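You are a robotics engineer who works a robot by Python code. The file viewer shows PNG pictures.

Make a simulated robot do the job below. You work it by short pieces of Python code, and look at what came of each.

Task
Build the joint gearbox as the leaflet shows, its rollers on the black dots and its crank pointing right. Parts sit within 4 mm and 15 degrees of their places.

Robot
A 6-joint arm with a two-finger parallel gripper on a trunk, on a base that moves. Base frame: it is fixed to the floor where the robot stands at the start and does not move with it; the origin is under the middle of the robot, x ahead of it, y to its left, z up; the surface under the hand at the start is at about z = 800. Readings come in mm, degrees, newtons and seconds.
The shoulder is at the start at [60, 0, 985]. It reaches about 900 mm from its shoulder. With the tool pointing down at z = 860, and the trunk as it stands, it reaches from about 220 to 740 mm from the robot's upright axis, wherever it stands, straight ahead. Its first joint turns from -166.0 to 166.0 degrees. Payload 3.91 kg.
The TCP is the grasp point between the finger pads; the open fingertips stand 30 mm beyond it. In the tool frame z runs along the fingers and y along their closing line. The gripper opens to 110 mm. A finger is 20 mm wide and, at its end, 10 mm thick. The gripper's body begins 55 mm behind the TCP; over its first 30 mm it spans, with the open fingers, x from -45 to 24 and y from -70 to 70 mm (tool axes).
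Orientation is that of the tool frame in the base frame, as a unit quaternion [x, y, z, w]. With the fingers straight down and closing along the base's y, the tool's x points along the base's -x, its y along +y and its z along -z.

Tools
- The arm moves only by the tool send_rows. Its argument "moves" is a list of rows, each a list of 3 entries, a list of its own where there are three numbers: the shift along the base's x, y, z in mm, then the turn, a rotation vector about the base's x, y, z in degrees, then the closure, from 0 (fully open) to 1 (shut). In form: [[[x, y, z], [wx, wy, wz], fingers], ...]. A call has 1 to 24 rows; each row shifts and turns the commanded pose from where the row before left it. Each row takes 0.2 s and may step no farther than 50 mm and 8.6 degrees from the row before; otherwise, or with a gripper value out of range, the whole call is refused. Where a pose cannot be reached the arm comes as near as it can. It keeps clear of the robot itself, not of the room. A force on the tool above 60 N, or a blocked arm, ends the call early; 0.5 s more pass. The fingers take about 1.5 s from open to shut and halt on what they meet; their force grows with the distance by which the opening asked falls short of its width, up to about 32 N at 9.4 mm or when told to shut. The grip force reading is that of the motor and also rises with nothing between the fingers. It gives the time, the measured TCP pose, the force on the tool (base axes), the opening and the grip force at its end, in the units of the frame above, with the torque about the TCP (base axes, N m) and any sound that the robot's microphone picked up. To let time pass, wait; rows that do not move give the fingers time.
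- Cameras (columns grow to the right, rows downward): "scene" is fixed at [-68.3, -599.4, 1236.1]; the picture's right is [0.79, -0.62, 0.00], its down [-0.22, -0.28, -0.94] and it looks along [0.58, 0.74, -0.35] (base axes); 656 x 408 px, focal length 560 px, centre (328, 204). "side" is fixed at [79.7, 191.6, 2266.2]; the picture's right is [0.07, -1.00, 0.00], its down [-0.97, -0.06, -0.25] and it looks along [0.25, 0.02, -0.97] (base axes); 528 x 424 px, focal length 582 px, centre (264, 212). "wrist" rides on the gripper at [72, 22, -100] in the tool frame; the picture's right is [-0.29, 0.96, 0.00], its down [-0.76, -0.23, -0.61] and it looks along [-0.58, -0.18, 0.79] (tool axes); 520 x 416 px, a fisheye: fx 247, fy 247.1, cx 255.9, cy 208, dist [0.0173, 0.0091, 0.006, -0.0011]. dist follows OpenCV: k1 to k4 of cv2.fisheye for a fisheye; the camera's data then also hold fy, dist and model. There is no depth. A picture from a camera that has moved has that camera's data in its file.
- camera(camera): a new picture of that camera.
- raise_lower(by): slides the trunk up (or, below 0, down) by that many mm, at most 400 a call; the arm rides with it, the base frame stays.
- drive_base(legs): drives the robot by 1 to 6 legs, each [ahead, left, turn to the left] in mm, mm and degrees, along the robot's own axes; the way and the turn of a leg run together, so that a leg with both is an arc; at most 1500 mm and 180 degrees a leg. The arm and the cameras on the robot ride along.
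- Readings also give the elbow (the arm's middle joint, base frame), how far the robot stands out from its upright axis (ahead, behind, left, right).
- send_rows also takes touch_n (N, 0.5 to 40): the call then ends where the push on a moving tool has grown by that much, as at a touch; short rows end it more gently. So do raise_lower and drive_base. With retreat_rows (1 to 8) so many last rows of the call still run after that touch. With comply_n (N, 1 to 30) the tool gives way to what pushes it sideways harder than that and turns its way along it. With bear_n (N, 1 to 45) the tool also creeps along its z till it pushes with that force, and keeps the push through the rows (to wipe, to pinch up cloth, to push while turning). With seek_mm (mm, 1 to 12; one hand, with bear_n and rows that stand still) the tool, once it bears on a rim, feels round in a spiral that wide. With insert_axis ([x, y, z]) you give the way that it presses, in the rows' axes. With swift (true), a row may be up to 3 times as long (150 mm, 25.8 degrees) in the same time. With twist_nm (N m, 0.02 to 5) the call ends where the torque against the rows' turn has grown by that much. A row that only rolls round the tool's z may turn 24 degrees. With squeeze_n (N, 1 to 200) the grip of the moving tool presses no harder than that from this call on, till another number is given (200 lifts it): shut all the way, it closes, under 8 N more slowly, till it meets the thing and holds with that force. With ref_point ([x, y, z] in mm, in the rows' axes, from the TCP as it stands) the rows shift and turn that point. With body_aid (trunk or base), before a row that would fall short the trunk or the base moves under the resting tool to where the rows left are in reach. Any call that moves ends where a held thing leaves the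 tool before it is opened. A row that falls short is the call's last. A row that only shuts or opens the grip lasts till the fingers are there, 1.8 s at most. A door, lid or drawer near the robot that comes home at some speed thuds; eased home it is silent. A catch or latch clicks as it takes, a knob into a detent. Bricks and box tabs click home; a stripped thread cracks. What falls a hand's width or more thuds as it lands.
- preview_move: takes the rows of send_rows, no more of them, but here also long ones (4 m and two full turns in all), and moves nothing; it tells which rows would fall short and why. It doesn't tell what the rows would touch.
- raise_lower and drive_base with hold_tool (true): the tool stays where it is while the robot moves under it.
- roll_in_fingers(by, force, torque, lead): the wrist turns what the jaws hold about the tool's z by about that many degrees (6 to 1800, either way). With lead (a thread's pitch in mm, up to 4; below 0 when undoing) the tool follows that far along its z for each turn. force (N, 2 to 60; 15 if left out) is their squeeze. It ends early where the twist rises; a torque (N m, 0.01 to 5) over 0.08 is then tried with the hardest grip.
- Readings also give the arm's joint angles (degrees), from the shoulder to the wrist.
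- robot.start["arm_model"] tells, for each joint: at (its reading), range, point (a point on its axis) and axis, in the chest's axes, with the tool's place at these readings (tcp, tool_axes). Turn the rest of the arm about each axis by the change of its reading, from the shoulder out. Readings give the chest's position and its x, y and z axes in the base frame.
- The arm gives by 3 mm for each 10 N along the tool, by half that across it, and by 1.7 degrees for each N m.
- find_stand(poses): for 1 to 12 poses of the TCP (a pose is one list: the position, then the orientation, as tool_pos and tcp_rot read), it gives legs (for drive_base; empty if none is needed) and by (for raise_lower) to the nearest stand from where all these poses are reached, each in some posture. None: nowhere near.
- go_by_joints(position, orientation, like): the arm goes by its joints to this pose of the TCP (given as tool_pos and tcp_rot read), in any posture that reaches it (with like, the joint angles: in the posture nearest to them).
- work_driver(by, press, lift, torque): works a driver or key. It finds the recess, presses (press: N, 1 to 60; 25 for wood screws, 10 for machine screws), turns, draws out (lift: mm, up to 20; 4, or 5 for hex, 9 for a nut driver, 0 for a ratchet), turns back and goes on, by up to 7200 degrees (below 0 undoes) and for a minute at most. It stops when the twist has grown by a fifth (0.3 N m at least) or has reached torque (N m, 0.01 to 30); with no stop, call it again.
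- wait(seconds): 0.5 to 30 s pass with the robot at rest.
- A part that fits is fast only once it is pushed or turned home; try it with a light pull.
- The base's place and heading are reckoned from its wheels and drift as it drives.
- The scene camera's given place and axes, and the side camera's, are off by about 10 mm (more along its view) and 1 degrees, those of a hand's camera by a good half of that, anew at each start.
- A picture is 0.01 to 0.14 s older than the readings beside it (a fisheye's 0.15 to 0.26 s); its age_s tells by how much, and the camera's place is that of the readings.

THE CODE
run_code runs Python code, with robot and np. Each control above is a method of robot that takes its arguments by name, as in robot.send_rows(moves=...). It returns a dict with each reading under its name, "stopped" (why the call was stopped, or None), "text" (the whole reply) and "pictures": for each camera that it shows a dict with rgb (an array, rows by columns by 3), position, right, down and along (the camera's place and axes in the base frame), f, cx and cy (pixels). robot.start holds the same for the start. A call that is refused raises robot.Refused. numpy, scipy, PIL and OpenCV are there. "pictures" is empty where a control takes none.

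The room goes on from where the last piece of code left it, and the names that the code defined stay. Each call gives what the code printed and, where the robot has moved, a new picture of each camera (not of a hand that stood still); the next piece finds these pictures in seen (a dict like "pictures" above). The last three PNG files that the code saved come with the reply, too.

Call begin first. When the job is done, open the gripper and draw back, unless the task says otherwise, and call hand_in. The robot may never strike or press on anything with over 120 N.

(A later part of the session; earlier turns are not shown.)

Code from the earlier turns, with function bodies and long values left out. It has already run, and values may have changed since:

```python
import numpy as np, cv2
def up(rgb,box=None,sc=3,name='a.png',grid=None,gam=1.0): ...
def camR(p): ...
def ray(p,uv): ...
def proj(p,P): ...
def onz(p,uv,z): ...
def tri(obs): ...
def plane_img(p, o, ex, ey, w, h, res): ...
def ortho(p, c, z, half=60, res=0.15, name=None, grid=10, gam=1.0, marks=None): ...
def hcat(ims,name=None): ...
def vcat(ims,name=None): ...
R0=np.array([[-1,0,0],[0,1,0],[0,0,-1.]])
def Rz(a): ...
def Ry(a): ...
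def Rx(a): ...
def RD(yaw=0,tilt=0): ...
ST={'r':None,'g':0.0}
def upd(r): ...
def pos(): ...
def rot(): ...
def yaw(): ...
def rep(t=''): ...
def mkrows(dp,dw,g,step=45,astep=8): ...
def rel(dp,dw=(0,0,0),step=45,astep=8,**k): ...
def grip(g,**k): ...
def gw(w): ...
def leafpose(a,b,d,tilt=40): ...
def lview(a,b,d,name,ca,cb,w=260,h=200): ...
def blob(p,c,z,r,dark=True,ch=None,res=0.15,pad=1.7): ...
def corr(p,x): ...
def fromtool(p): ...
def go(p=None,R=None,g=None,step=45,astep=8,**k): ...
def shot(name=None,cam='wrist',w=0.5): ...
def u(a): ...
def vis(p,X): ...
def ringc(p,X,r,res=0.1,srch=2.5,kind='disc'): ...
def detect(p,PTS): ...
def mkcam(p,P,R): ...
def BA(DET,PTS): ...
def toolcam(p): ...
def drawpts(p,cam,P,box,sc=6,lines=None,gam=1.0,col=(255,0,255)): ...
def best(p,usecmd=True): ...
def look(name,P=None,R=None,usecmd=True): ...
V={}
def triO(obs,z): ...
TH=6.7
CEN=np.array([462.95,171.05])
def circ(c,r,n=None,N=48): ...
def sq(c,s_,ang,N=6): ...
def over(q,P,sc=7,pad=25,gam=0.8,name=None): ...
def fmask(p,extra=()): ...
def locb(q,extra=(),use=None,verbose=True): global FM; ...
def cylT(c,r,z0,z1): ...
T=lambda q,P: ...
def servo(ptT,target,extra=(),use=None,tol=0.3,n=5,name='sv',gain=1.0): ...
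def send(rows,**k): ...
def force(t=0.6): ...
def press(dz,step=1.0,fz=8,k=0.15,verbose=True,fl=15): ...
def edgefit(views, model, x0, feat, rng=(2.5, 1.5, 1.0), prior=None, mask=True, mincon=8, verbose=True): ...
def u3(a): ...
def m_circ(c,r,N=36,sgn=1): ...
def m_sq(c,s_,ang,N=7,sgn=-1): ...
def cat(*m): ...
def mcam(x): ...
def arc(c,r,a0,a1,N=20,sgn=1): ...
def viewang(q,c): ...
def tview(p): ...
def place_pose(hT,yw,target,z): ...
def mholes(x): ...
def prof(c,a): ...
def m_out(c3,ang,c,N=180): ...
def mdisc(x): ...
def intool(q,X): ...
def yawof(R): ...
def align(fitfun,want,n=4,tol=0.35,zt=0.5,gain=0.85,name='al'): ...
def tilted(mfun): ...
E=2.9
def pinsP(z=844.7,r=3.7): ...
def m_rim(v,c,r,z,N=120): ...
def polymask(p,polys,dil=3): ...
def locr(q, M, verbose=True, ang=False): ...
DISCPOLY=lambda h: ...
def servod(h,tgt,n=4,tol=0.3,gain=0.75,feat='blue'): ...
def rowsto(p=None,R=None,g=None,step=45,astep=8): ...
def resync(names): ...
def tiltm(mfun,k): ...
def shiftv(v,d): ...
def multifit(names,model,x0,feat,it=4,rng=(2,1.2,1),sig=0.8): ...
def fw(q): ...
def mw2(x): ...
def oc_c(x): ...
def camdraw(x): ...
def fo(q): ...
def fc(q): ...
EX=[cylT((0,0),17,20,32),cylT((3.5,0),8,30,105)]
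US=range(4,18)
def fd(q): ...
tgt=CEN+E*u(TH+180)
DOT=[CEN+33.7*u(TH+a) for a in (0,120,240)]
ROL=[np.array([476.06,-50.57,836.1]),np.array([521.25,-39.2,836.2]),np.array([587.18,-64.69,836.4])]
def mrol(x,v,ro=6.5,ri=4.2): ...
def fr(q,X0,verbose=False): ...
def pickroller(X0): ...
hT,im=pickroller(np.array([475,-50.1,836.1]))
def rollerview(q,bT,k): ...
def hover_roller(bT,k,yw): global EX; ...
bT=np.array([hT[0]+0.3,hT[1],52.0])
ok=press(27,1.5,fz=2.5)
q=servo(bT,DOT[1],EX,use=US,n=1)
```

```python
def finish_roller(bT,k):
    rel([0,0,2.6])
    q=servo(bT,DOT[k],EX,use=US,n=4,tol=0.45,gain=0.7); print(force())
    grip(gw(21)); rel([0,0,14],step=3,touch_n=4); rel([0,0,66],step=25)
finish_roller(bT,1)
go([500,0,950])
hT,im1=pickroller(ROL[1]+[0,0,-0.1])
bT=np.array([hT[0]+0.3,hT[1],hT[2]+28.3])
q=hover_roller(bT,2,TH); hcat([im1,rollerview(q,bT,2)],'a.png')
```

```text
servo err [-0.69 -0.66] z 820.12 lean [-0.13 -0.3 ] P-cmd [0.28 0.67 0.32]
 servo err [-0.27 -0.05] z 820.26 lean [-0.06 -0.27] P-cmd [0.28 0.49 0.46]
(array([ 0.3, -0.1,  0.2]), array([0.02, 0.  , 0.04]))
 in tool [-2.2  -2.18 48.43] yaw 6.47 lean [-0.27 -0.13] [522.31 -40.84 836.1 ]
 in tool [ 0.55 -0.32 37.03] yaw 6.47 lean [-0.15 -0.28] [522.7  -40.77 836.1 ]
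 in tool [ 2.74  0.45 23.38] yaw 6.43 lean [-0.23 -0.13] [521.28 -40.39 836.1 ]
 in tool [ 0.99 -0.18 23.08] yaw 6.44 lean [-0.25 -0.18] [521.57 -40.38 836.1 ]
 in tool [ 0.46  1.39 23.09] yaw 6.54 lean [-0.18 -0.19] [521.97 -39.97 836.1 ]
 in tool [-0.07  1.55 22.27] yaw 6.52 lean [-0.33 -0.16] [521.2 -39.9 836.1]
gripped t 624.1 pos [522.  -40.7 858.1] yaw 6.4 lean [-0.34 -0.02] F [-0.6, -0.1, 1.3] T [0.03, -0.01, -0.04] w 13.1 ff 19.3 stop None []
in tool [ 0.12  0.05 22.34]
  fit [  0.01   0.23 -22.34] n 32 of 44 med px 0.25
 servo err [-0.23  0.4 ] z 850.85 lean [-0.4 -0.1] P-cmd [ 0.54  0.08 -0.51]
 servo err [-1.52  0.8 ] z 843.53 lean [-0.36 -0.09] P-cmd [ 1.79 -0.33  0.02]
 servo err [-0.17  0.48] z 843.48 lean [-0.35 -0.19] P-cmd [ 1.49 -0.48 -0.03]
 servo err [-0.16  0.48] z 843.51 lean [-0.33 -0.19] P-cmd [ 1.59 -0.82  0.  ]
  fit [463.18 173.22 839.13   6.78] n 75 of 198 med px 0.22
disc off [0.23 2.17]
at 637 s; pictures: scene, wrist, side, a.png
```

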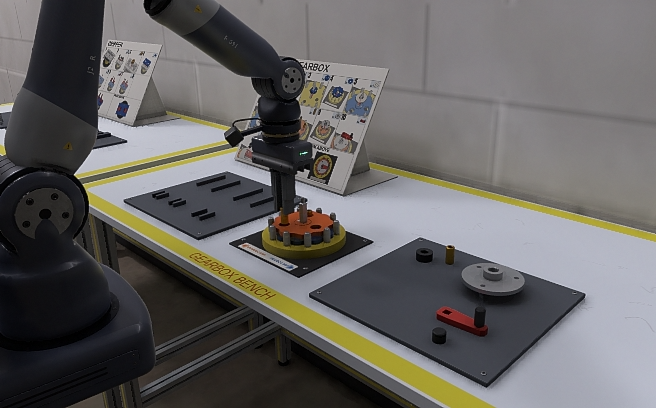

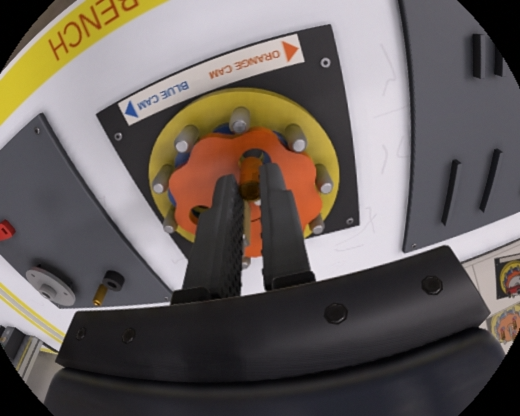

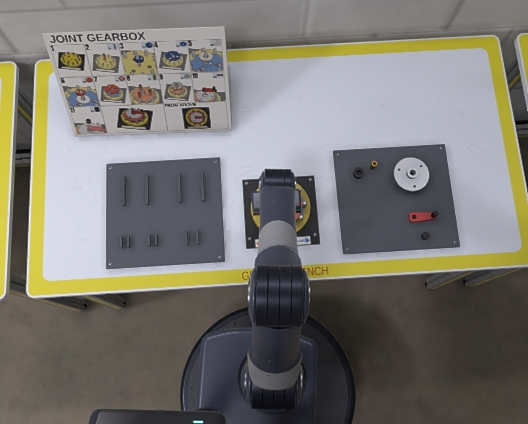

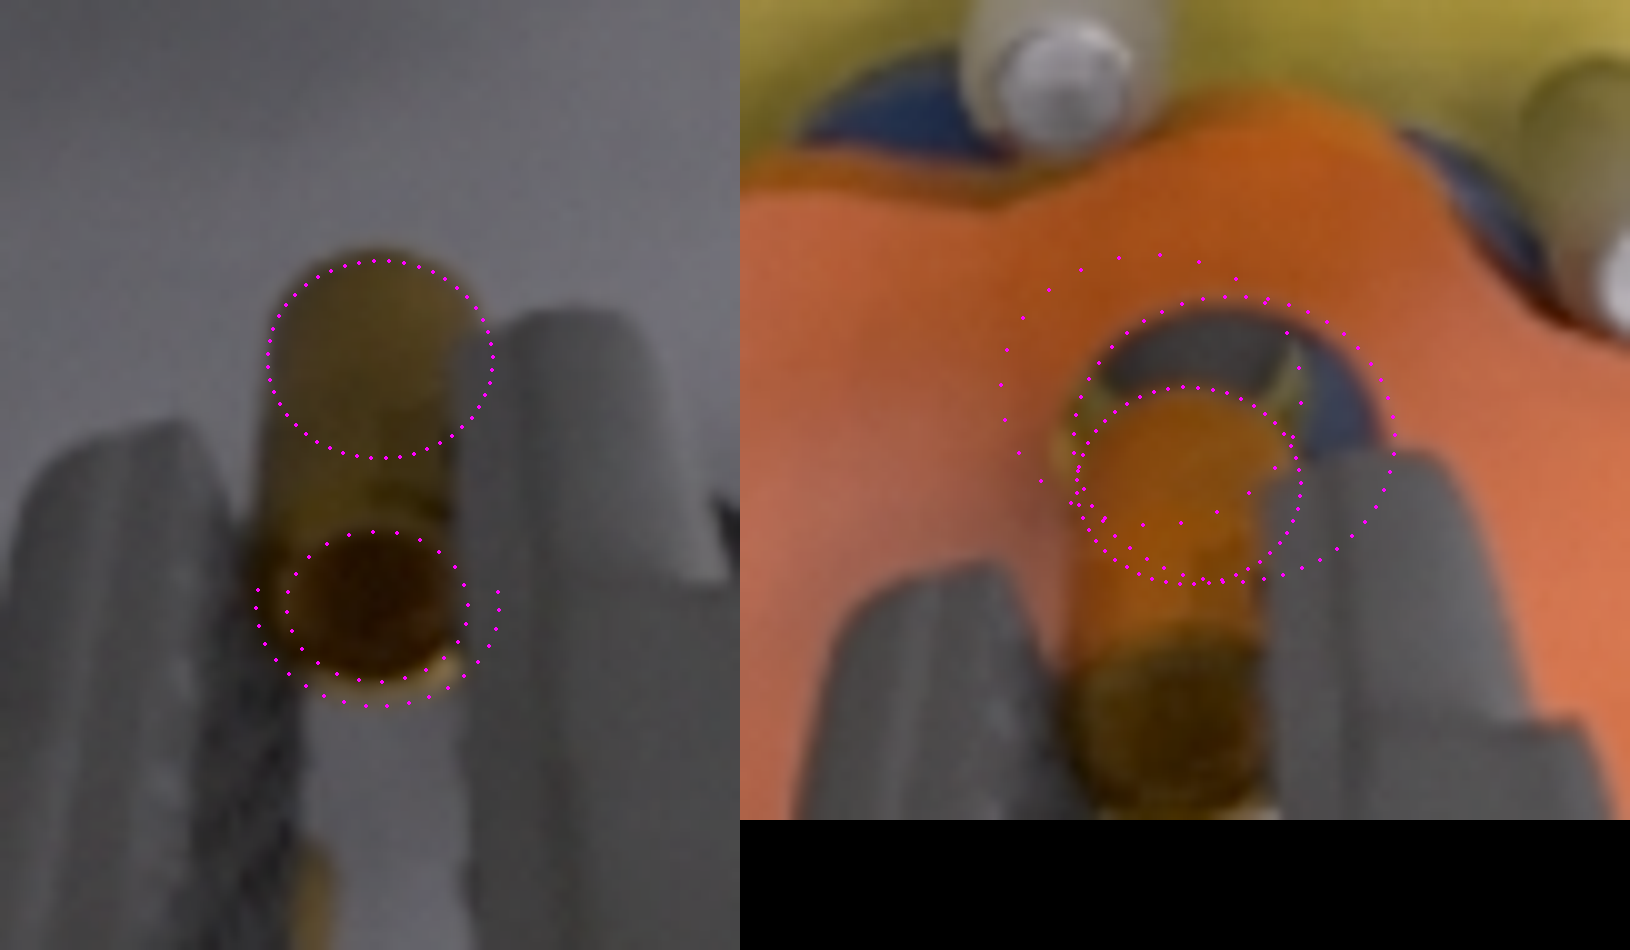

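```python
ok=press(27,1.5,fz=2.5); print(ok)
q=servo(bT,DOT[2],EX,use=US,n=1); rollerview(q,bT,2).save('a.png')
```

```text
cz 892.6 pos [432.5 186.1 893.1] F [-0.7  0.4 -0.4] T [-0.04 -0.01 -0.01] w 13.0
  cz 891.1 pos [430.7 186.3 891.1] F [0.4 0.1 0. ] T [-0.02  0.01  0.01] w 13.0
  cz 889.6 pos [431.5 185.5 890. ] F [ 0.9  0.2 -0.2] T [-0.01 -0.01  0.01] w 13.0
  cz 888.1 pos [430.6 186.2 887.2] F [ 0.2  0.8 -0.5] T [-0.02 -0.01 -0.01] w 13.0
  cz 886.6 pos [431.  185.4 887. ] F [ 0.6 -0.4 -0.1] T [ 0.02 -0.01  0.01] w 13.0
  cz 885.1 pos [431.7 186.2 885.9] F [-0.1  1.  -1.3] T [-0.02  0.   -0.01] w 13.0
  cz 883.6 pos [430.3 184.7 883.3] F [ 0.1 -0.3 -0.1] T [0.01 0.02 0.  ] w 13.0
  cz 882.1 pos [431.5 184.3 881.7] F [ 0.4  1.  -0.2] T [0.01 0.02 0.01] w 13.0
  cz 880.6 pos [429.8 184.  880.2] F [ 1.  -0.1  0.8] T [0. 0. 0.] w 13.0
  cz 879.1 pos [430.8 184.1 878.5] F [ 0.7 -0.1  0.1] T [ 0.01 -0.01  0.  ] w 13.0
  cz 877.6 pos [431.2 185.4 877.3] F [ 0.4 -0.1  0. ] T [-0.02 -0.03  0.04] w 13.0
  cz 876.1 pos [432.4 184.2 875.4] F [-0.2  0.7 -0.2] T [ 0.01  0.01 -0.01] w 13.0
  cz 874.6 pos [432.  184.8 875.1] F [-0.5 -0.2  0.2] T [0.01 0.   0.  ] w 13.0
  cz 873.1 pos [432.2 184.7 872.4] F [-0.2  0.7 -0.1] T [-0.01 -0.03  0.  ] w 13.0
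  cz 871.6 pos [431.8 185.4 871.4] F [ 1.7 -0.2 -0.6] T [-0.03 -0.02 -0.02] w 13.0
  cz 870.1 pos [431.6 185.1 871. ] F [-0.2 -0.5  2. ] T [-0.02  0.02  0.02] w 13.0
  cz 868.6 pos [431.7 185.2 871. ] F [-0.9 -1.8  7.5] T [ 0.    0.04 -0.03] w 13.0
False
 servo err [ 0.8  -0.62] z 820.36 lean [-0.37 -0.17] P-cmd [ 0.17 -0.43  2.35]
at 653 s; pictures: scene, wrist, side, a.png
```

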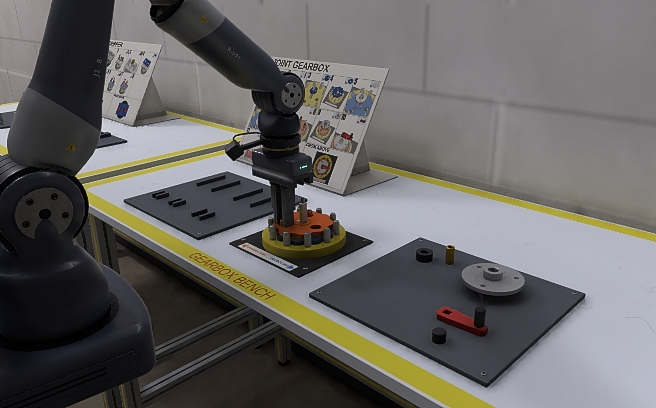

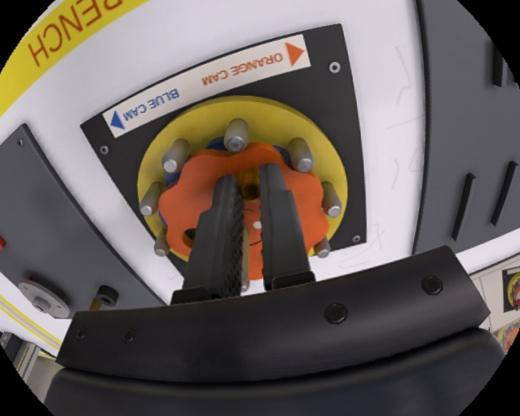

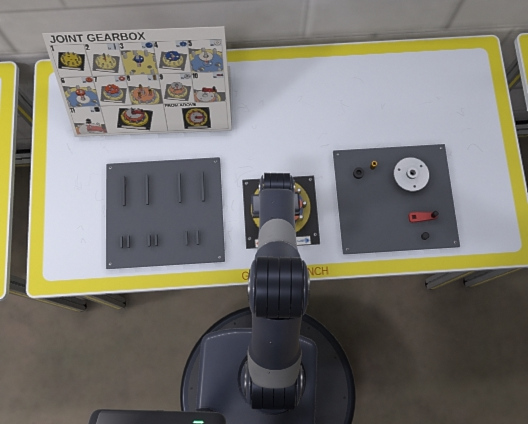

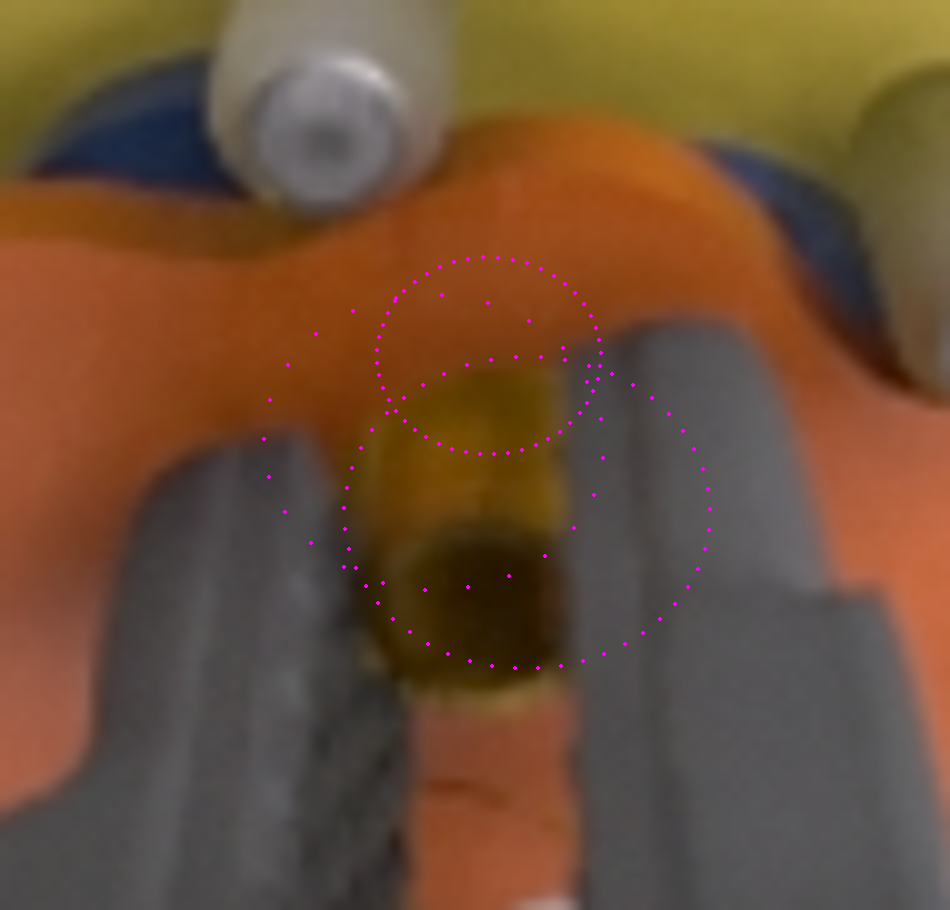

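```python
finish_roller(bT,2)
go([540,-30,950])
hT,im1=pickroller(ROL[2]+[0.5,-1,-0.2])
bT=np.array([hT[0]+0.1,hT[1],hT[2]+28.3])
q=hover_roller(bT,0,TH+90); hcat([im1,rollerview(q,bT,0)],'a.png')
```

```text
servo err [-0.37 -0.53] z 820.42 lean [-0.42 -0.1 ] P-cmd [ 1.38 -0.57 -0.18]
 servo err [0.77 0.27] z 820.44 lean [-0.41 -0.04] P-cmd [ 0.49 -1.06 -0.17]
 servo err [ 0.09 -0.11] z 820.86 lean [-0.38 -0.09] P-cmd [ 0.6  -0.82  0.25]
(array([ 0.3,  0.5, -0.8]), array([ 0.03, -0.03, -0.02]))
 in tool [-1.2   1.45 51.06] yaw 6.54 lean [-0.49 -0.14] [588.12 -64.4  836.2 ]
 in tool [-0.22 -0.1  36.8 ] yaw 6.53 lean [-0.5  -0.18] [588.28 -64.77 836.2 ]
 in tool [ 0.38 -1.01 20.84] yaw 6.50 lean [-0.56 -0.1 ] [588.24 -64.94 836.2 ]
 in tool [ 1.27  0.2  22.68] yaw 6.52 lean [-0.49 -0.08] [587.49 -65.2  836.2 ]
 in tool [ 0.43  0.81 22.57] yaw 6.58 lean [-0.46 -0.26] [587.95 -65.12 836.2 ]
 in tool [-0.31 -0.69 22.78] yaw 6.46 lean [-0.58 -0.2 ] [587.65 -65.22 836.2 ]
gripped t 671.4 pos [587.4 -65.2 859.2] yaw 6.5 lean [ 0.12 -0.11] F [0.1, -0.7, 0.1] T [0.0, -0.03, 0.01] w 12.6 ff 21.8 stop None []
in tool [-1.27 -0.85 23.22]
  fit [  3.25   0.46 -23.22] n 17 of 44 med px 0.52
 servo err [1.41 0.44] z 848.88 lean [ 0.01 -0.38] P-cmd [-1.49  0.3  -1.58]
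 servo err [-0.53 -0.13] z 848.4 lean [ 0.02 -0.41] P-cmd [-0.82  0.49 -2.06]
 servo err [-1.84 -0.34] z 844.4 lean [-0.02 -0.39] P-cmd [ 0.53  0.68 -0.66]
 servo err [-1.06 -0.5 ] z 843.96 lean [ 0.04 -0.37] P-cmd [ 0.98  1.07 -1.1 ]
 servo err [0.44 0.86] z 843.71 lean [-0.04 -0.37] P-cmd [ 0.29  0.06 -1.35]
  fit [463.17 173.44 839.4    6.72] n 82 of 198 med px 0.23
disc off [0.22 2.39]
at 686 s; pictures: scene, wrist, side, a.png
```

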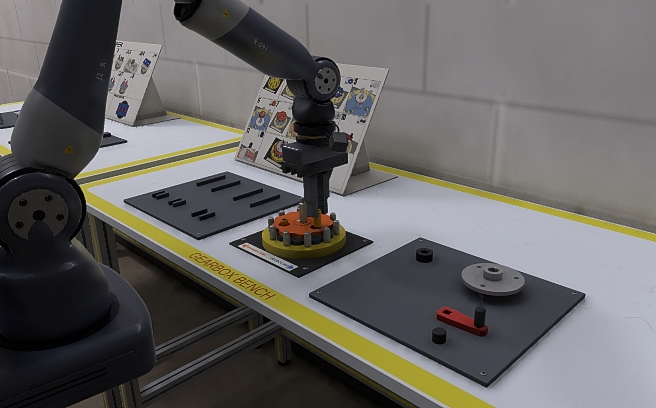

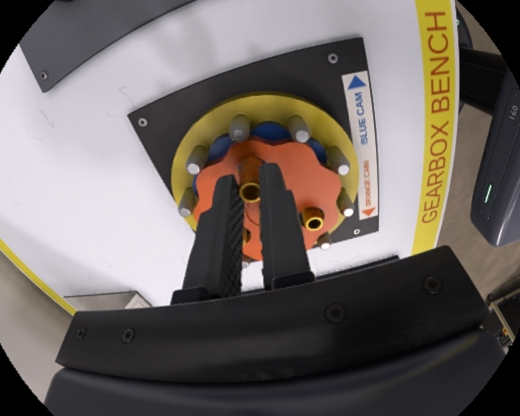

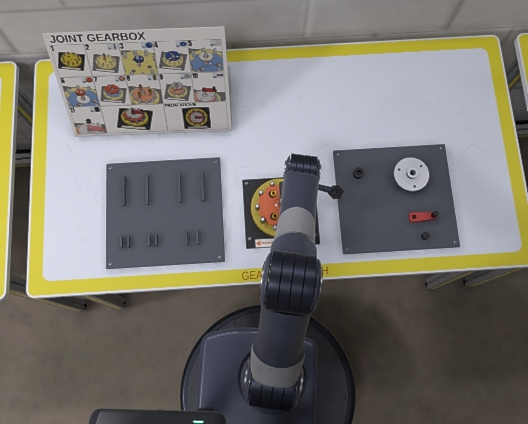

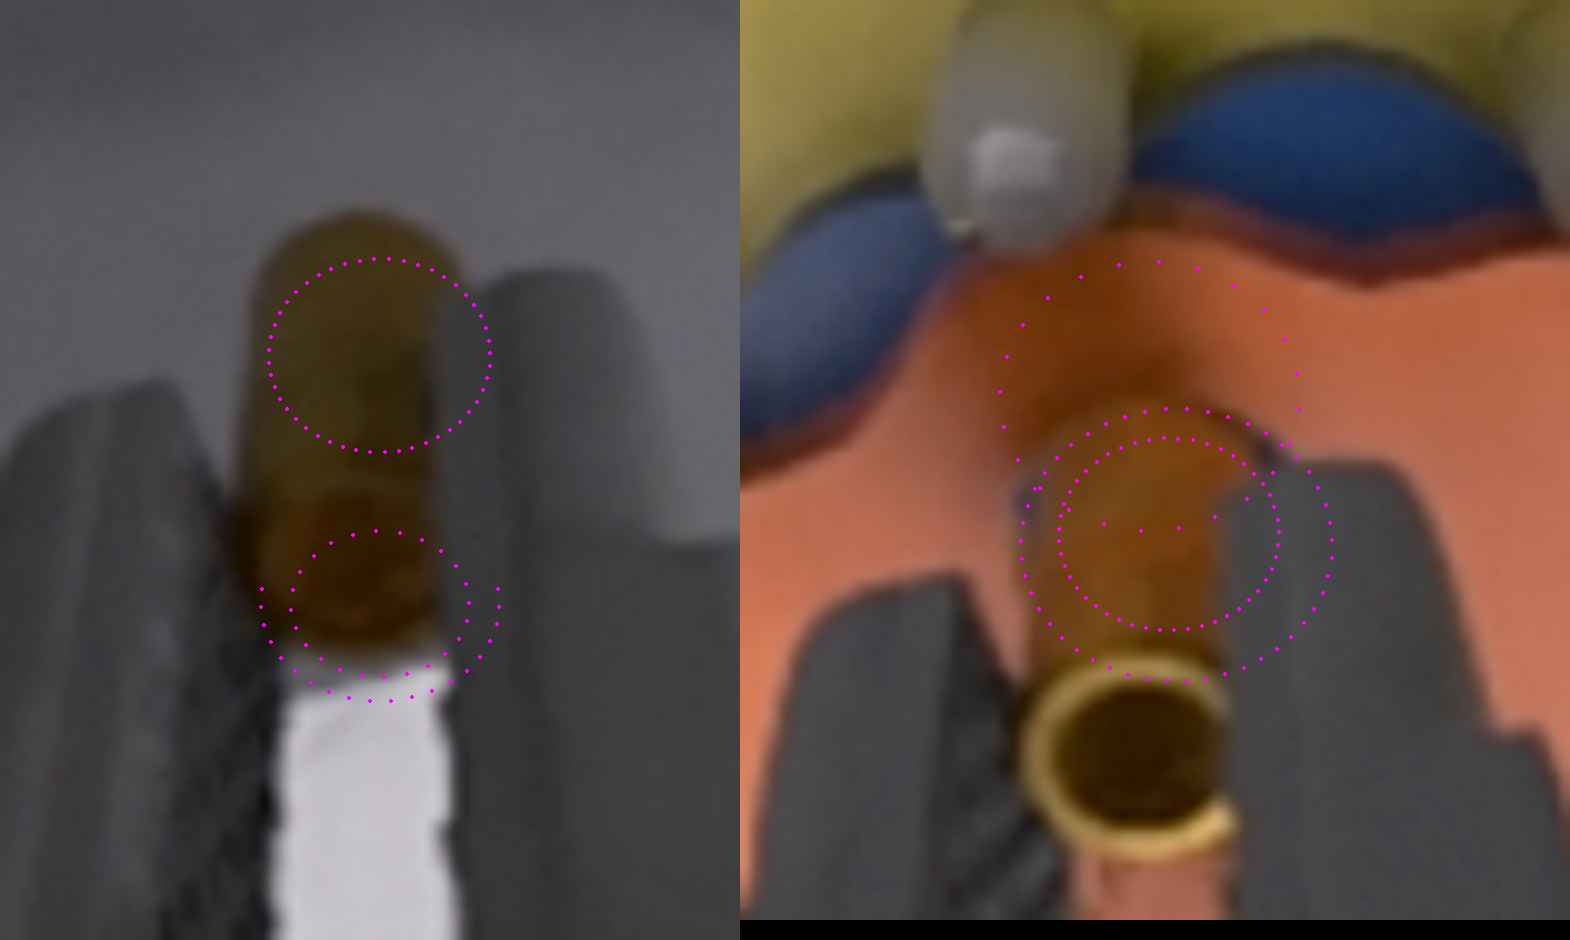

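```python
tq=tview(V['sv'])
h=edgefit(tq,lambda y:mrol(y,tq,6.34,4.74),[0.3,0.1,-23.0],'R',prior=[9,9,.01],rng=(1.2,0.7),mask=True)
hT=R0.T@h; bT=np.array([hT[0]+0.2,hT[1],hT[2]+28.3]); print(bT); EX=[cylT(bT[:2],8,20,54)]
q=servo(bT,DOT[0]+0.2*u(TH+180),EX,use=US,n=4,tol=0.5,gain=0.8)
over(q,np.vstack([T(q,circ(bT,6.9)),T(q,circ(hT,4.74)),circ([*(DOT[0]+[0.2,2.2]),839.4],10.1)]),10,25,name='a.png')
```

```text
fit [  0.44  -0.11 -23.  ] n 13 of 44 med px 0.10
[-0.24 -0.11 51.3 ]
 servo err [-0.42  3.51] z 843.95 lean [-0.04 -0.37] P-cmd [ 0.3   0.04 -1.35]
 servo err [-0.04  0.67] z 844.6 lean [ 0.02 -0.33] P-cmd [ 0.2   0.04 -0.71]
 servo err [ 0.15 -0.25] z 844.0 lean [ 0.03 -0.35] P-cmd [ 0.03  0.44 -1.3 ]
at 689 s; pictures: scene, wrist, side, a.png
```

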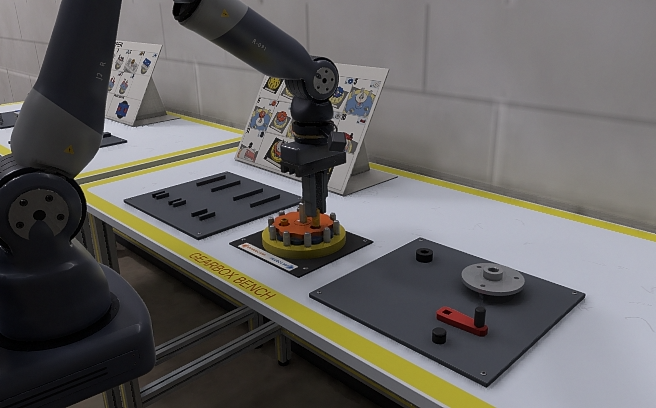

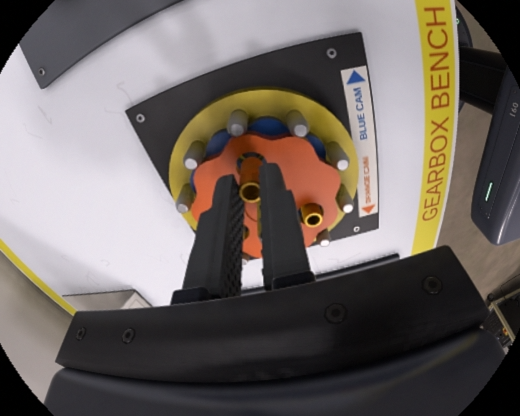

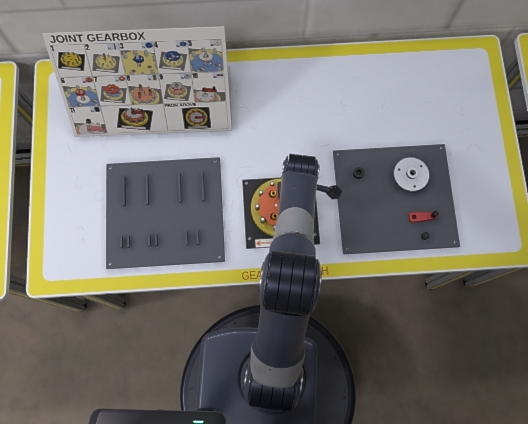

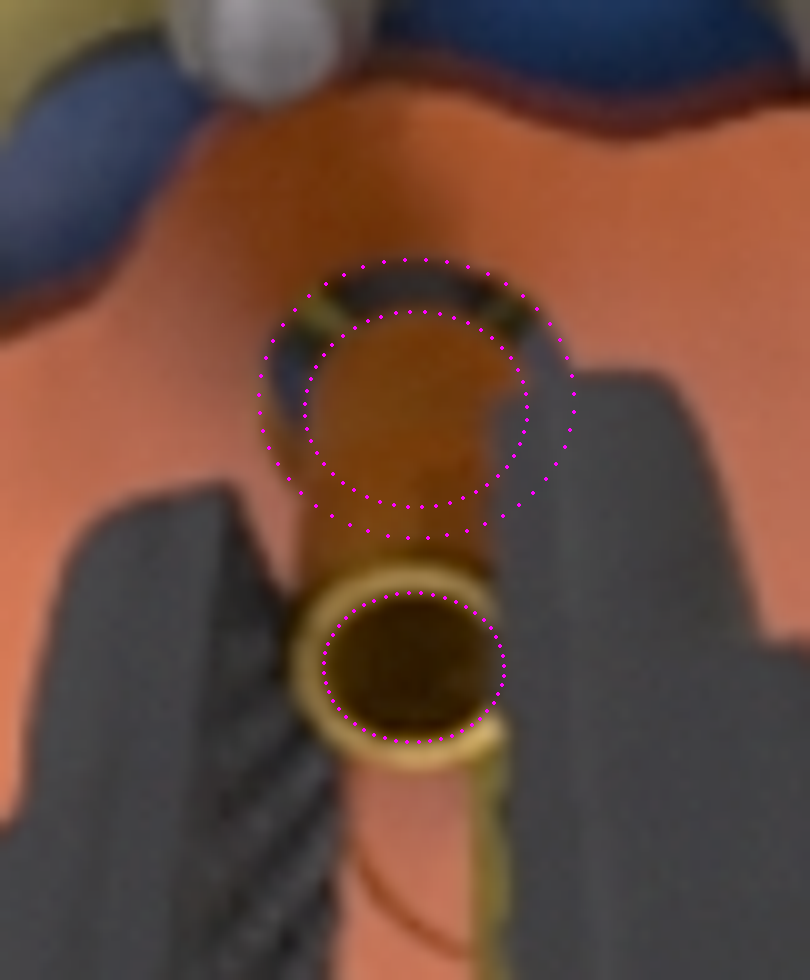

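```python
rel([0,-0.2,0])
ok=press(27,1.5,fz=2.0); print(ok)
q=servo(bT,DOT[0],EX,use=US,n=1); rollerview(q,bT,0).save('a.png')
```

```text
cz 895.1 pos [467.2 137.1 893.7] F [-0.2  0.4  0.2] T [ 0.   -0.02 -0.02] w 12.6
  cz 893.6 pos [466.2 137.1 894.5] F [-0.6 -0.4  0.6] T [-0.01  0.02  0.  ] w 12.6
  cz 892.1 pos [466.5 137.9 891.4] F [-1.3 -0.3  0.6] T [-0.03 -0.04 -0.04] w 12.6
  cz 890.6 pos [467.4 137.7 889.8] F [ 0.6 -0.1  0.4] T [0.   0.02 0.01] w 12.6
  cz 889.1 pos [467.1 136.8 888.2] F [-0.9 -0.2  0.6] T [-0.02 -0.02 -0.01] w 12.6
  cz 887.6 pos [467.9 137.6 886.6] F [0.8 0.7 1. ] T [0.01 0.   0.  ] w 12.6
  cz 886.1 pos [466.5 137.5 887.3] F [-0.3 -0.6 -0.3] T [-0.04  0.02  0.01] w 12.6
  cz 884.6 pos [465.8 138.8 885.1] F [ 0.4 -0.6 -0.1] T [ 0.03 -0.01  0.01] w 12.6
  cz 883.1 pos [467.  136.6 882.6] F [-0.5 -0.2  0.2] T [0.   0.01 0.02] w 12.6
  cz 881.6 pos [467.2 136.2 880.9] F [ 0.7 -0.4 -0.6] T [-0.02 -0.03 -0.06] w 12.6
  cz 880.1 pos [465.3 136.7 879.3] F [1.5 0.2 0.4] T [ 0.01 -0.02  0.03] w 12.6
  cz 878.6 pos [465.5 137.2 878. ] F [-0.1  0.2 -0.7] T [-0.01 -0.03  0.  ] w 12.6
  cz 877.1 pos [464.6 137.3 876. ] F [ 0.7 -0.3 -0.2] T [ 0.   -0.03 -0.01] w 12.6
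  cz 875.6 pos [465.8 137.  875.2] F [-0.6 -0.4 -0.1] T [-0.04  0.   -0.05] w 12.6
  cz 874.1 pos [465.6 135.5 873. ] F [-0.3  0.4 -1.2] T [0.03 0.01 0.01] w 12.6
  cz 872.6 pos [466.1 135.8 872.2] F [-0.3 -0.4 -0.9] T [-0.05  0.02  0.  ] w 12.6
  cz 871.1 pos [465.8 136.3 871.6] F [ 0.3 -0.4 -0.5] T [ 0.02  0.05 -0.01] w 12.6
  cz 869.6 pos [465.9 136.  871.1] F [0.  0.3 2.2] T [ 0.02 -0.03 -0.01] w 12.6
False
 servo err [0.41 1.14] z 819.76 lean [ 0.1  -0.29] P-cmd [-0.16 -0.99  1.46]
at 706 s; pictures: scene, wrist, side, a.png
```

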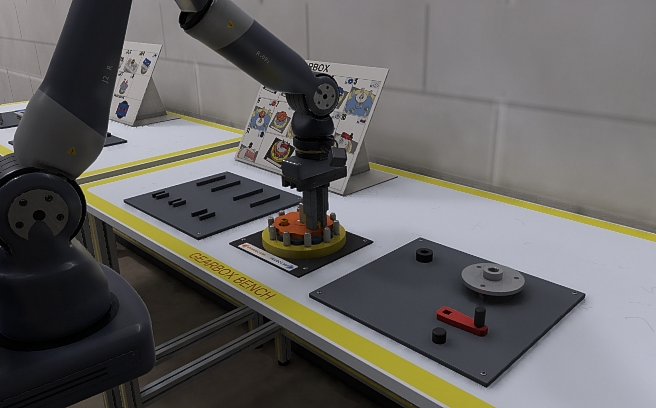

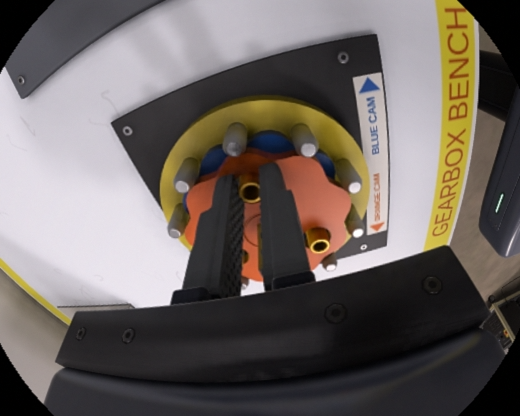

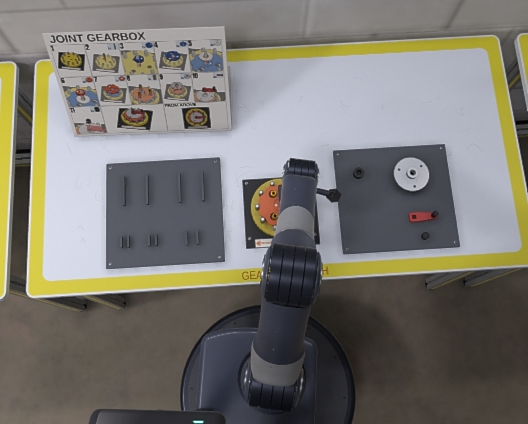

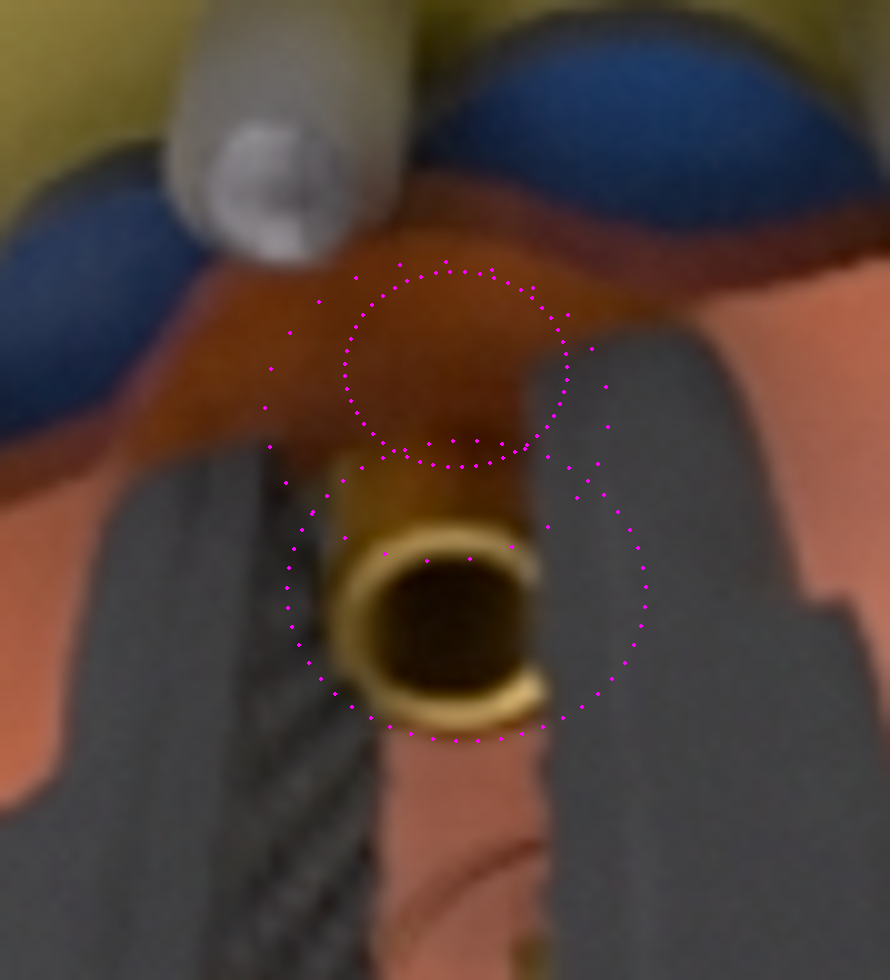

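```python
rel([0,0,-0.8]); finish_roller(bT,0)
grip(0)
vs=[]
for n,y in (('f0',TH+90),('f1',TH),('f2',TH-90)):
    q=locb(look(n,[CEN[0]+(20 if n=='f1' else 0),CEN[1]+(20 if n=='f0' else -20 if n=='f2' else 0),928],RD(y)),use=US,verbose=False); V[n]=q; vs.append(q)
RP=[]
for k in range(3):
    x=edgefit(vs,lambda y:m_circ(y[:3],y[3],24,-1),[*DOT[k],848.5,4.74],'R',rng=(1.5,1,0.7)); print(k,x[:2]-DOT[k]); RP.append(x)
hcat([ortho(v,CEN,848.6,50,0.18,marks=[(*d,4.74) for d in DOT]) for v in vs],'a.png')
```

```text
servo err [0.45 1.27] z 820.01 lean [ 0.02 -0.25] P-cmd [-0.13 -1.17 -0.09]
 servo err [0.56 0.61] z 819.72 lean [ 0.1  -0.38] P-cmd [-0.62 -1.28 -0.38]
 servo err [ 0.34 -0.5 ] z 819.68 lean [ 0.03 -0.43] P-cmd [-0.74 -0.55 -0.42]
 servo err [ 0.33 -0.21] z 819.73 lean [ 0.09 -0.35] P-cmd [-1.02 -0.56 -0.37]
(array([1. , 0.4, 1.5]), array([ 0.04,  0.03, -0.01]))
  fit [466.   137.27 849.49   4.58] n 72 of 72 med px 0.10
0 [-0.88 -0.31]
  fit [489.93 191.17 849.33   4.55] n 72 of 72 med px 0.09
1 [-0.04 -0.02]
  fit [431.48 184.48 849.34   4.58] n 72 of 72 med px 0.12
2 [-0.52  0.1 ]
at 724 s; pictures: scene, wrist, side, a.png
```

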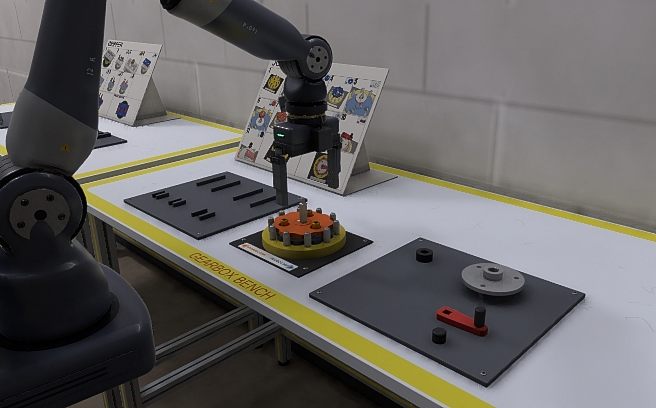

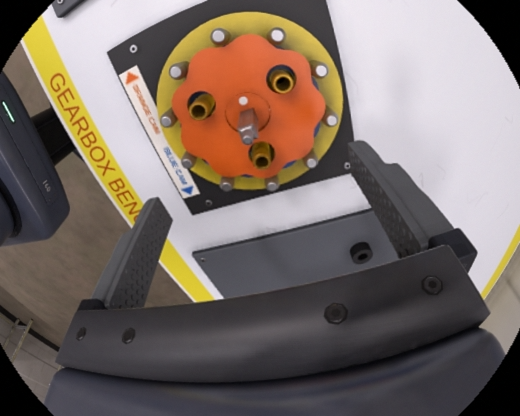

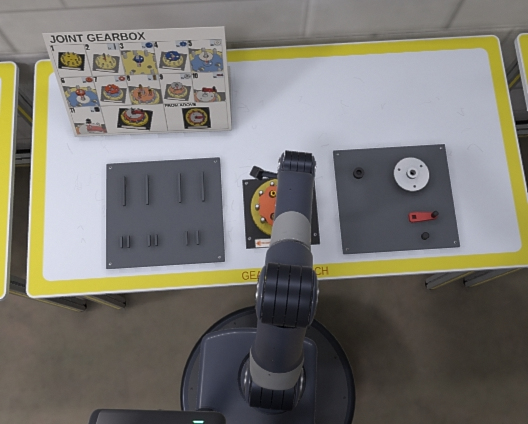

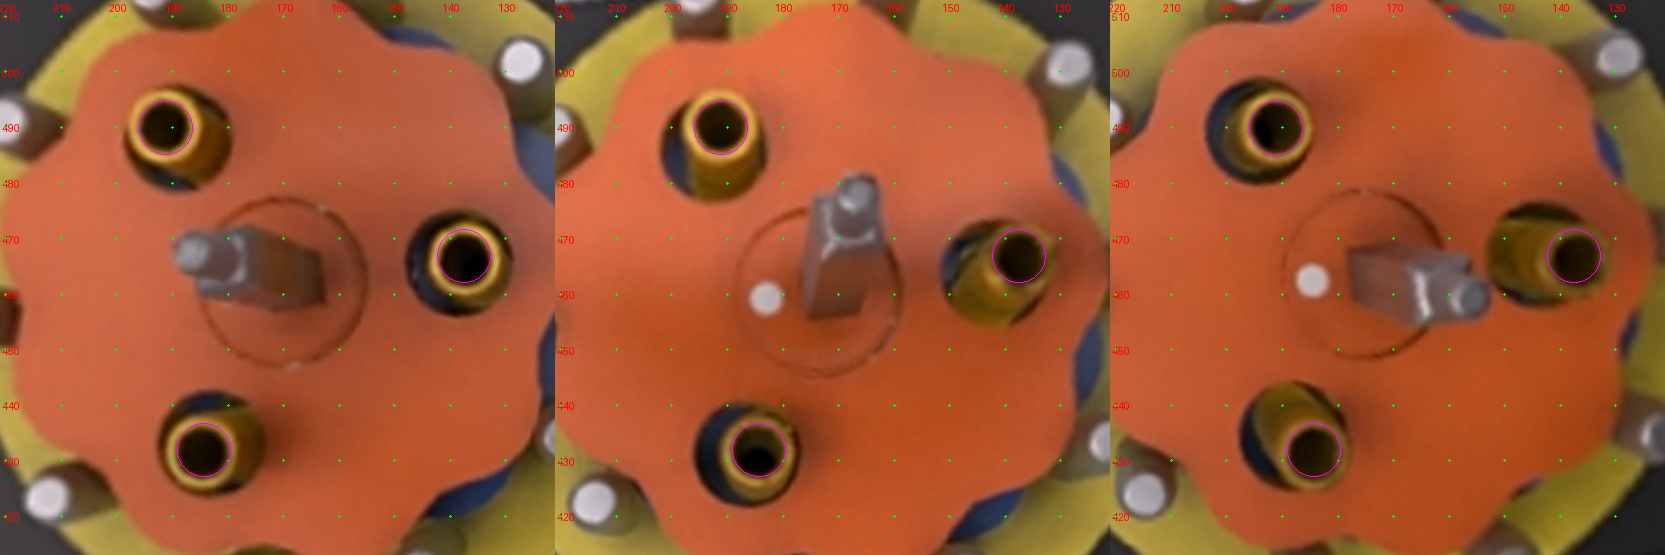

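```python
go([480,60,950],RD(0)); 
look('p0',[572,-163,915],RD(6)); look('p1',[572,-163,915],RD(90)); look('p2',[572,-163,915],RD(-90))
look('k0',[460,-195,905],RD(-90)); look('k1',[460,-195,905],RD(6)); look('k2',[440,-195,905],RD(90))
vcat([hcat([ortho(V[n],(572,-163),838,55,0.2,grid=10) for n in('p0','p1','p2')]),hcat([ortho(V[n],(440,-192),815.5,55,0.2,grid=10,gam=0.7) for n in('k0','k1','k2')])],'a.png')
go([500,-40,930],RD(-90)); 
R=RD(-90,28); look('p3',[565,-75,880],R); rep()
up(V['p3']['rgb'],(130,80,400,260),5,'b.png',gam=0.7)
```

```text
t 753.1 pos [563.4 -77.6 880.8] yaw -90.7 lean [  0.02 -26.74] F [-0.5, 0.1, 0.1] T [0.01, -0.01, 0.0] w 109.9 ff 0.2 stop None []
at 753 s; pictures: scene, wrist, side, a.png, b.png
```

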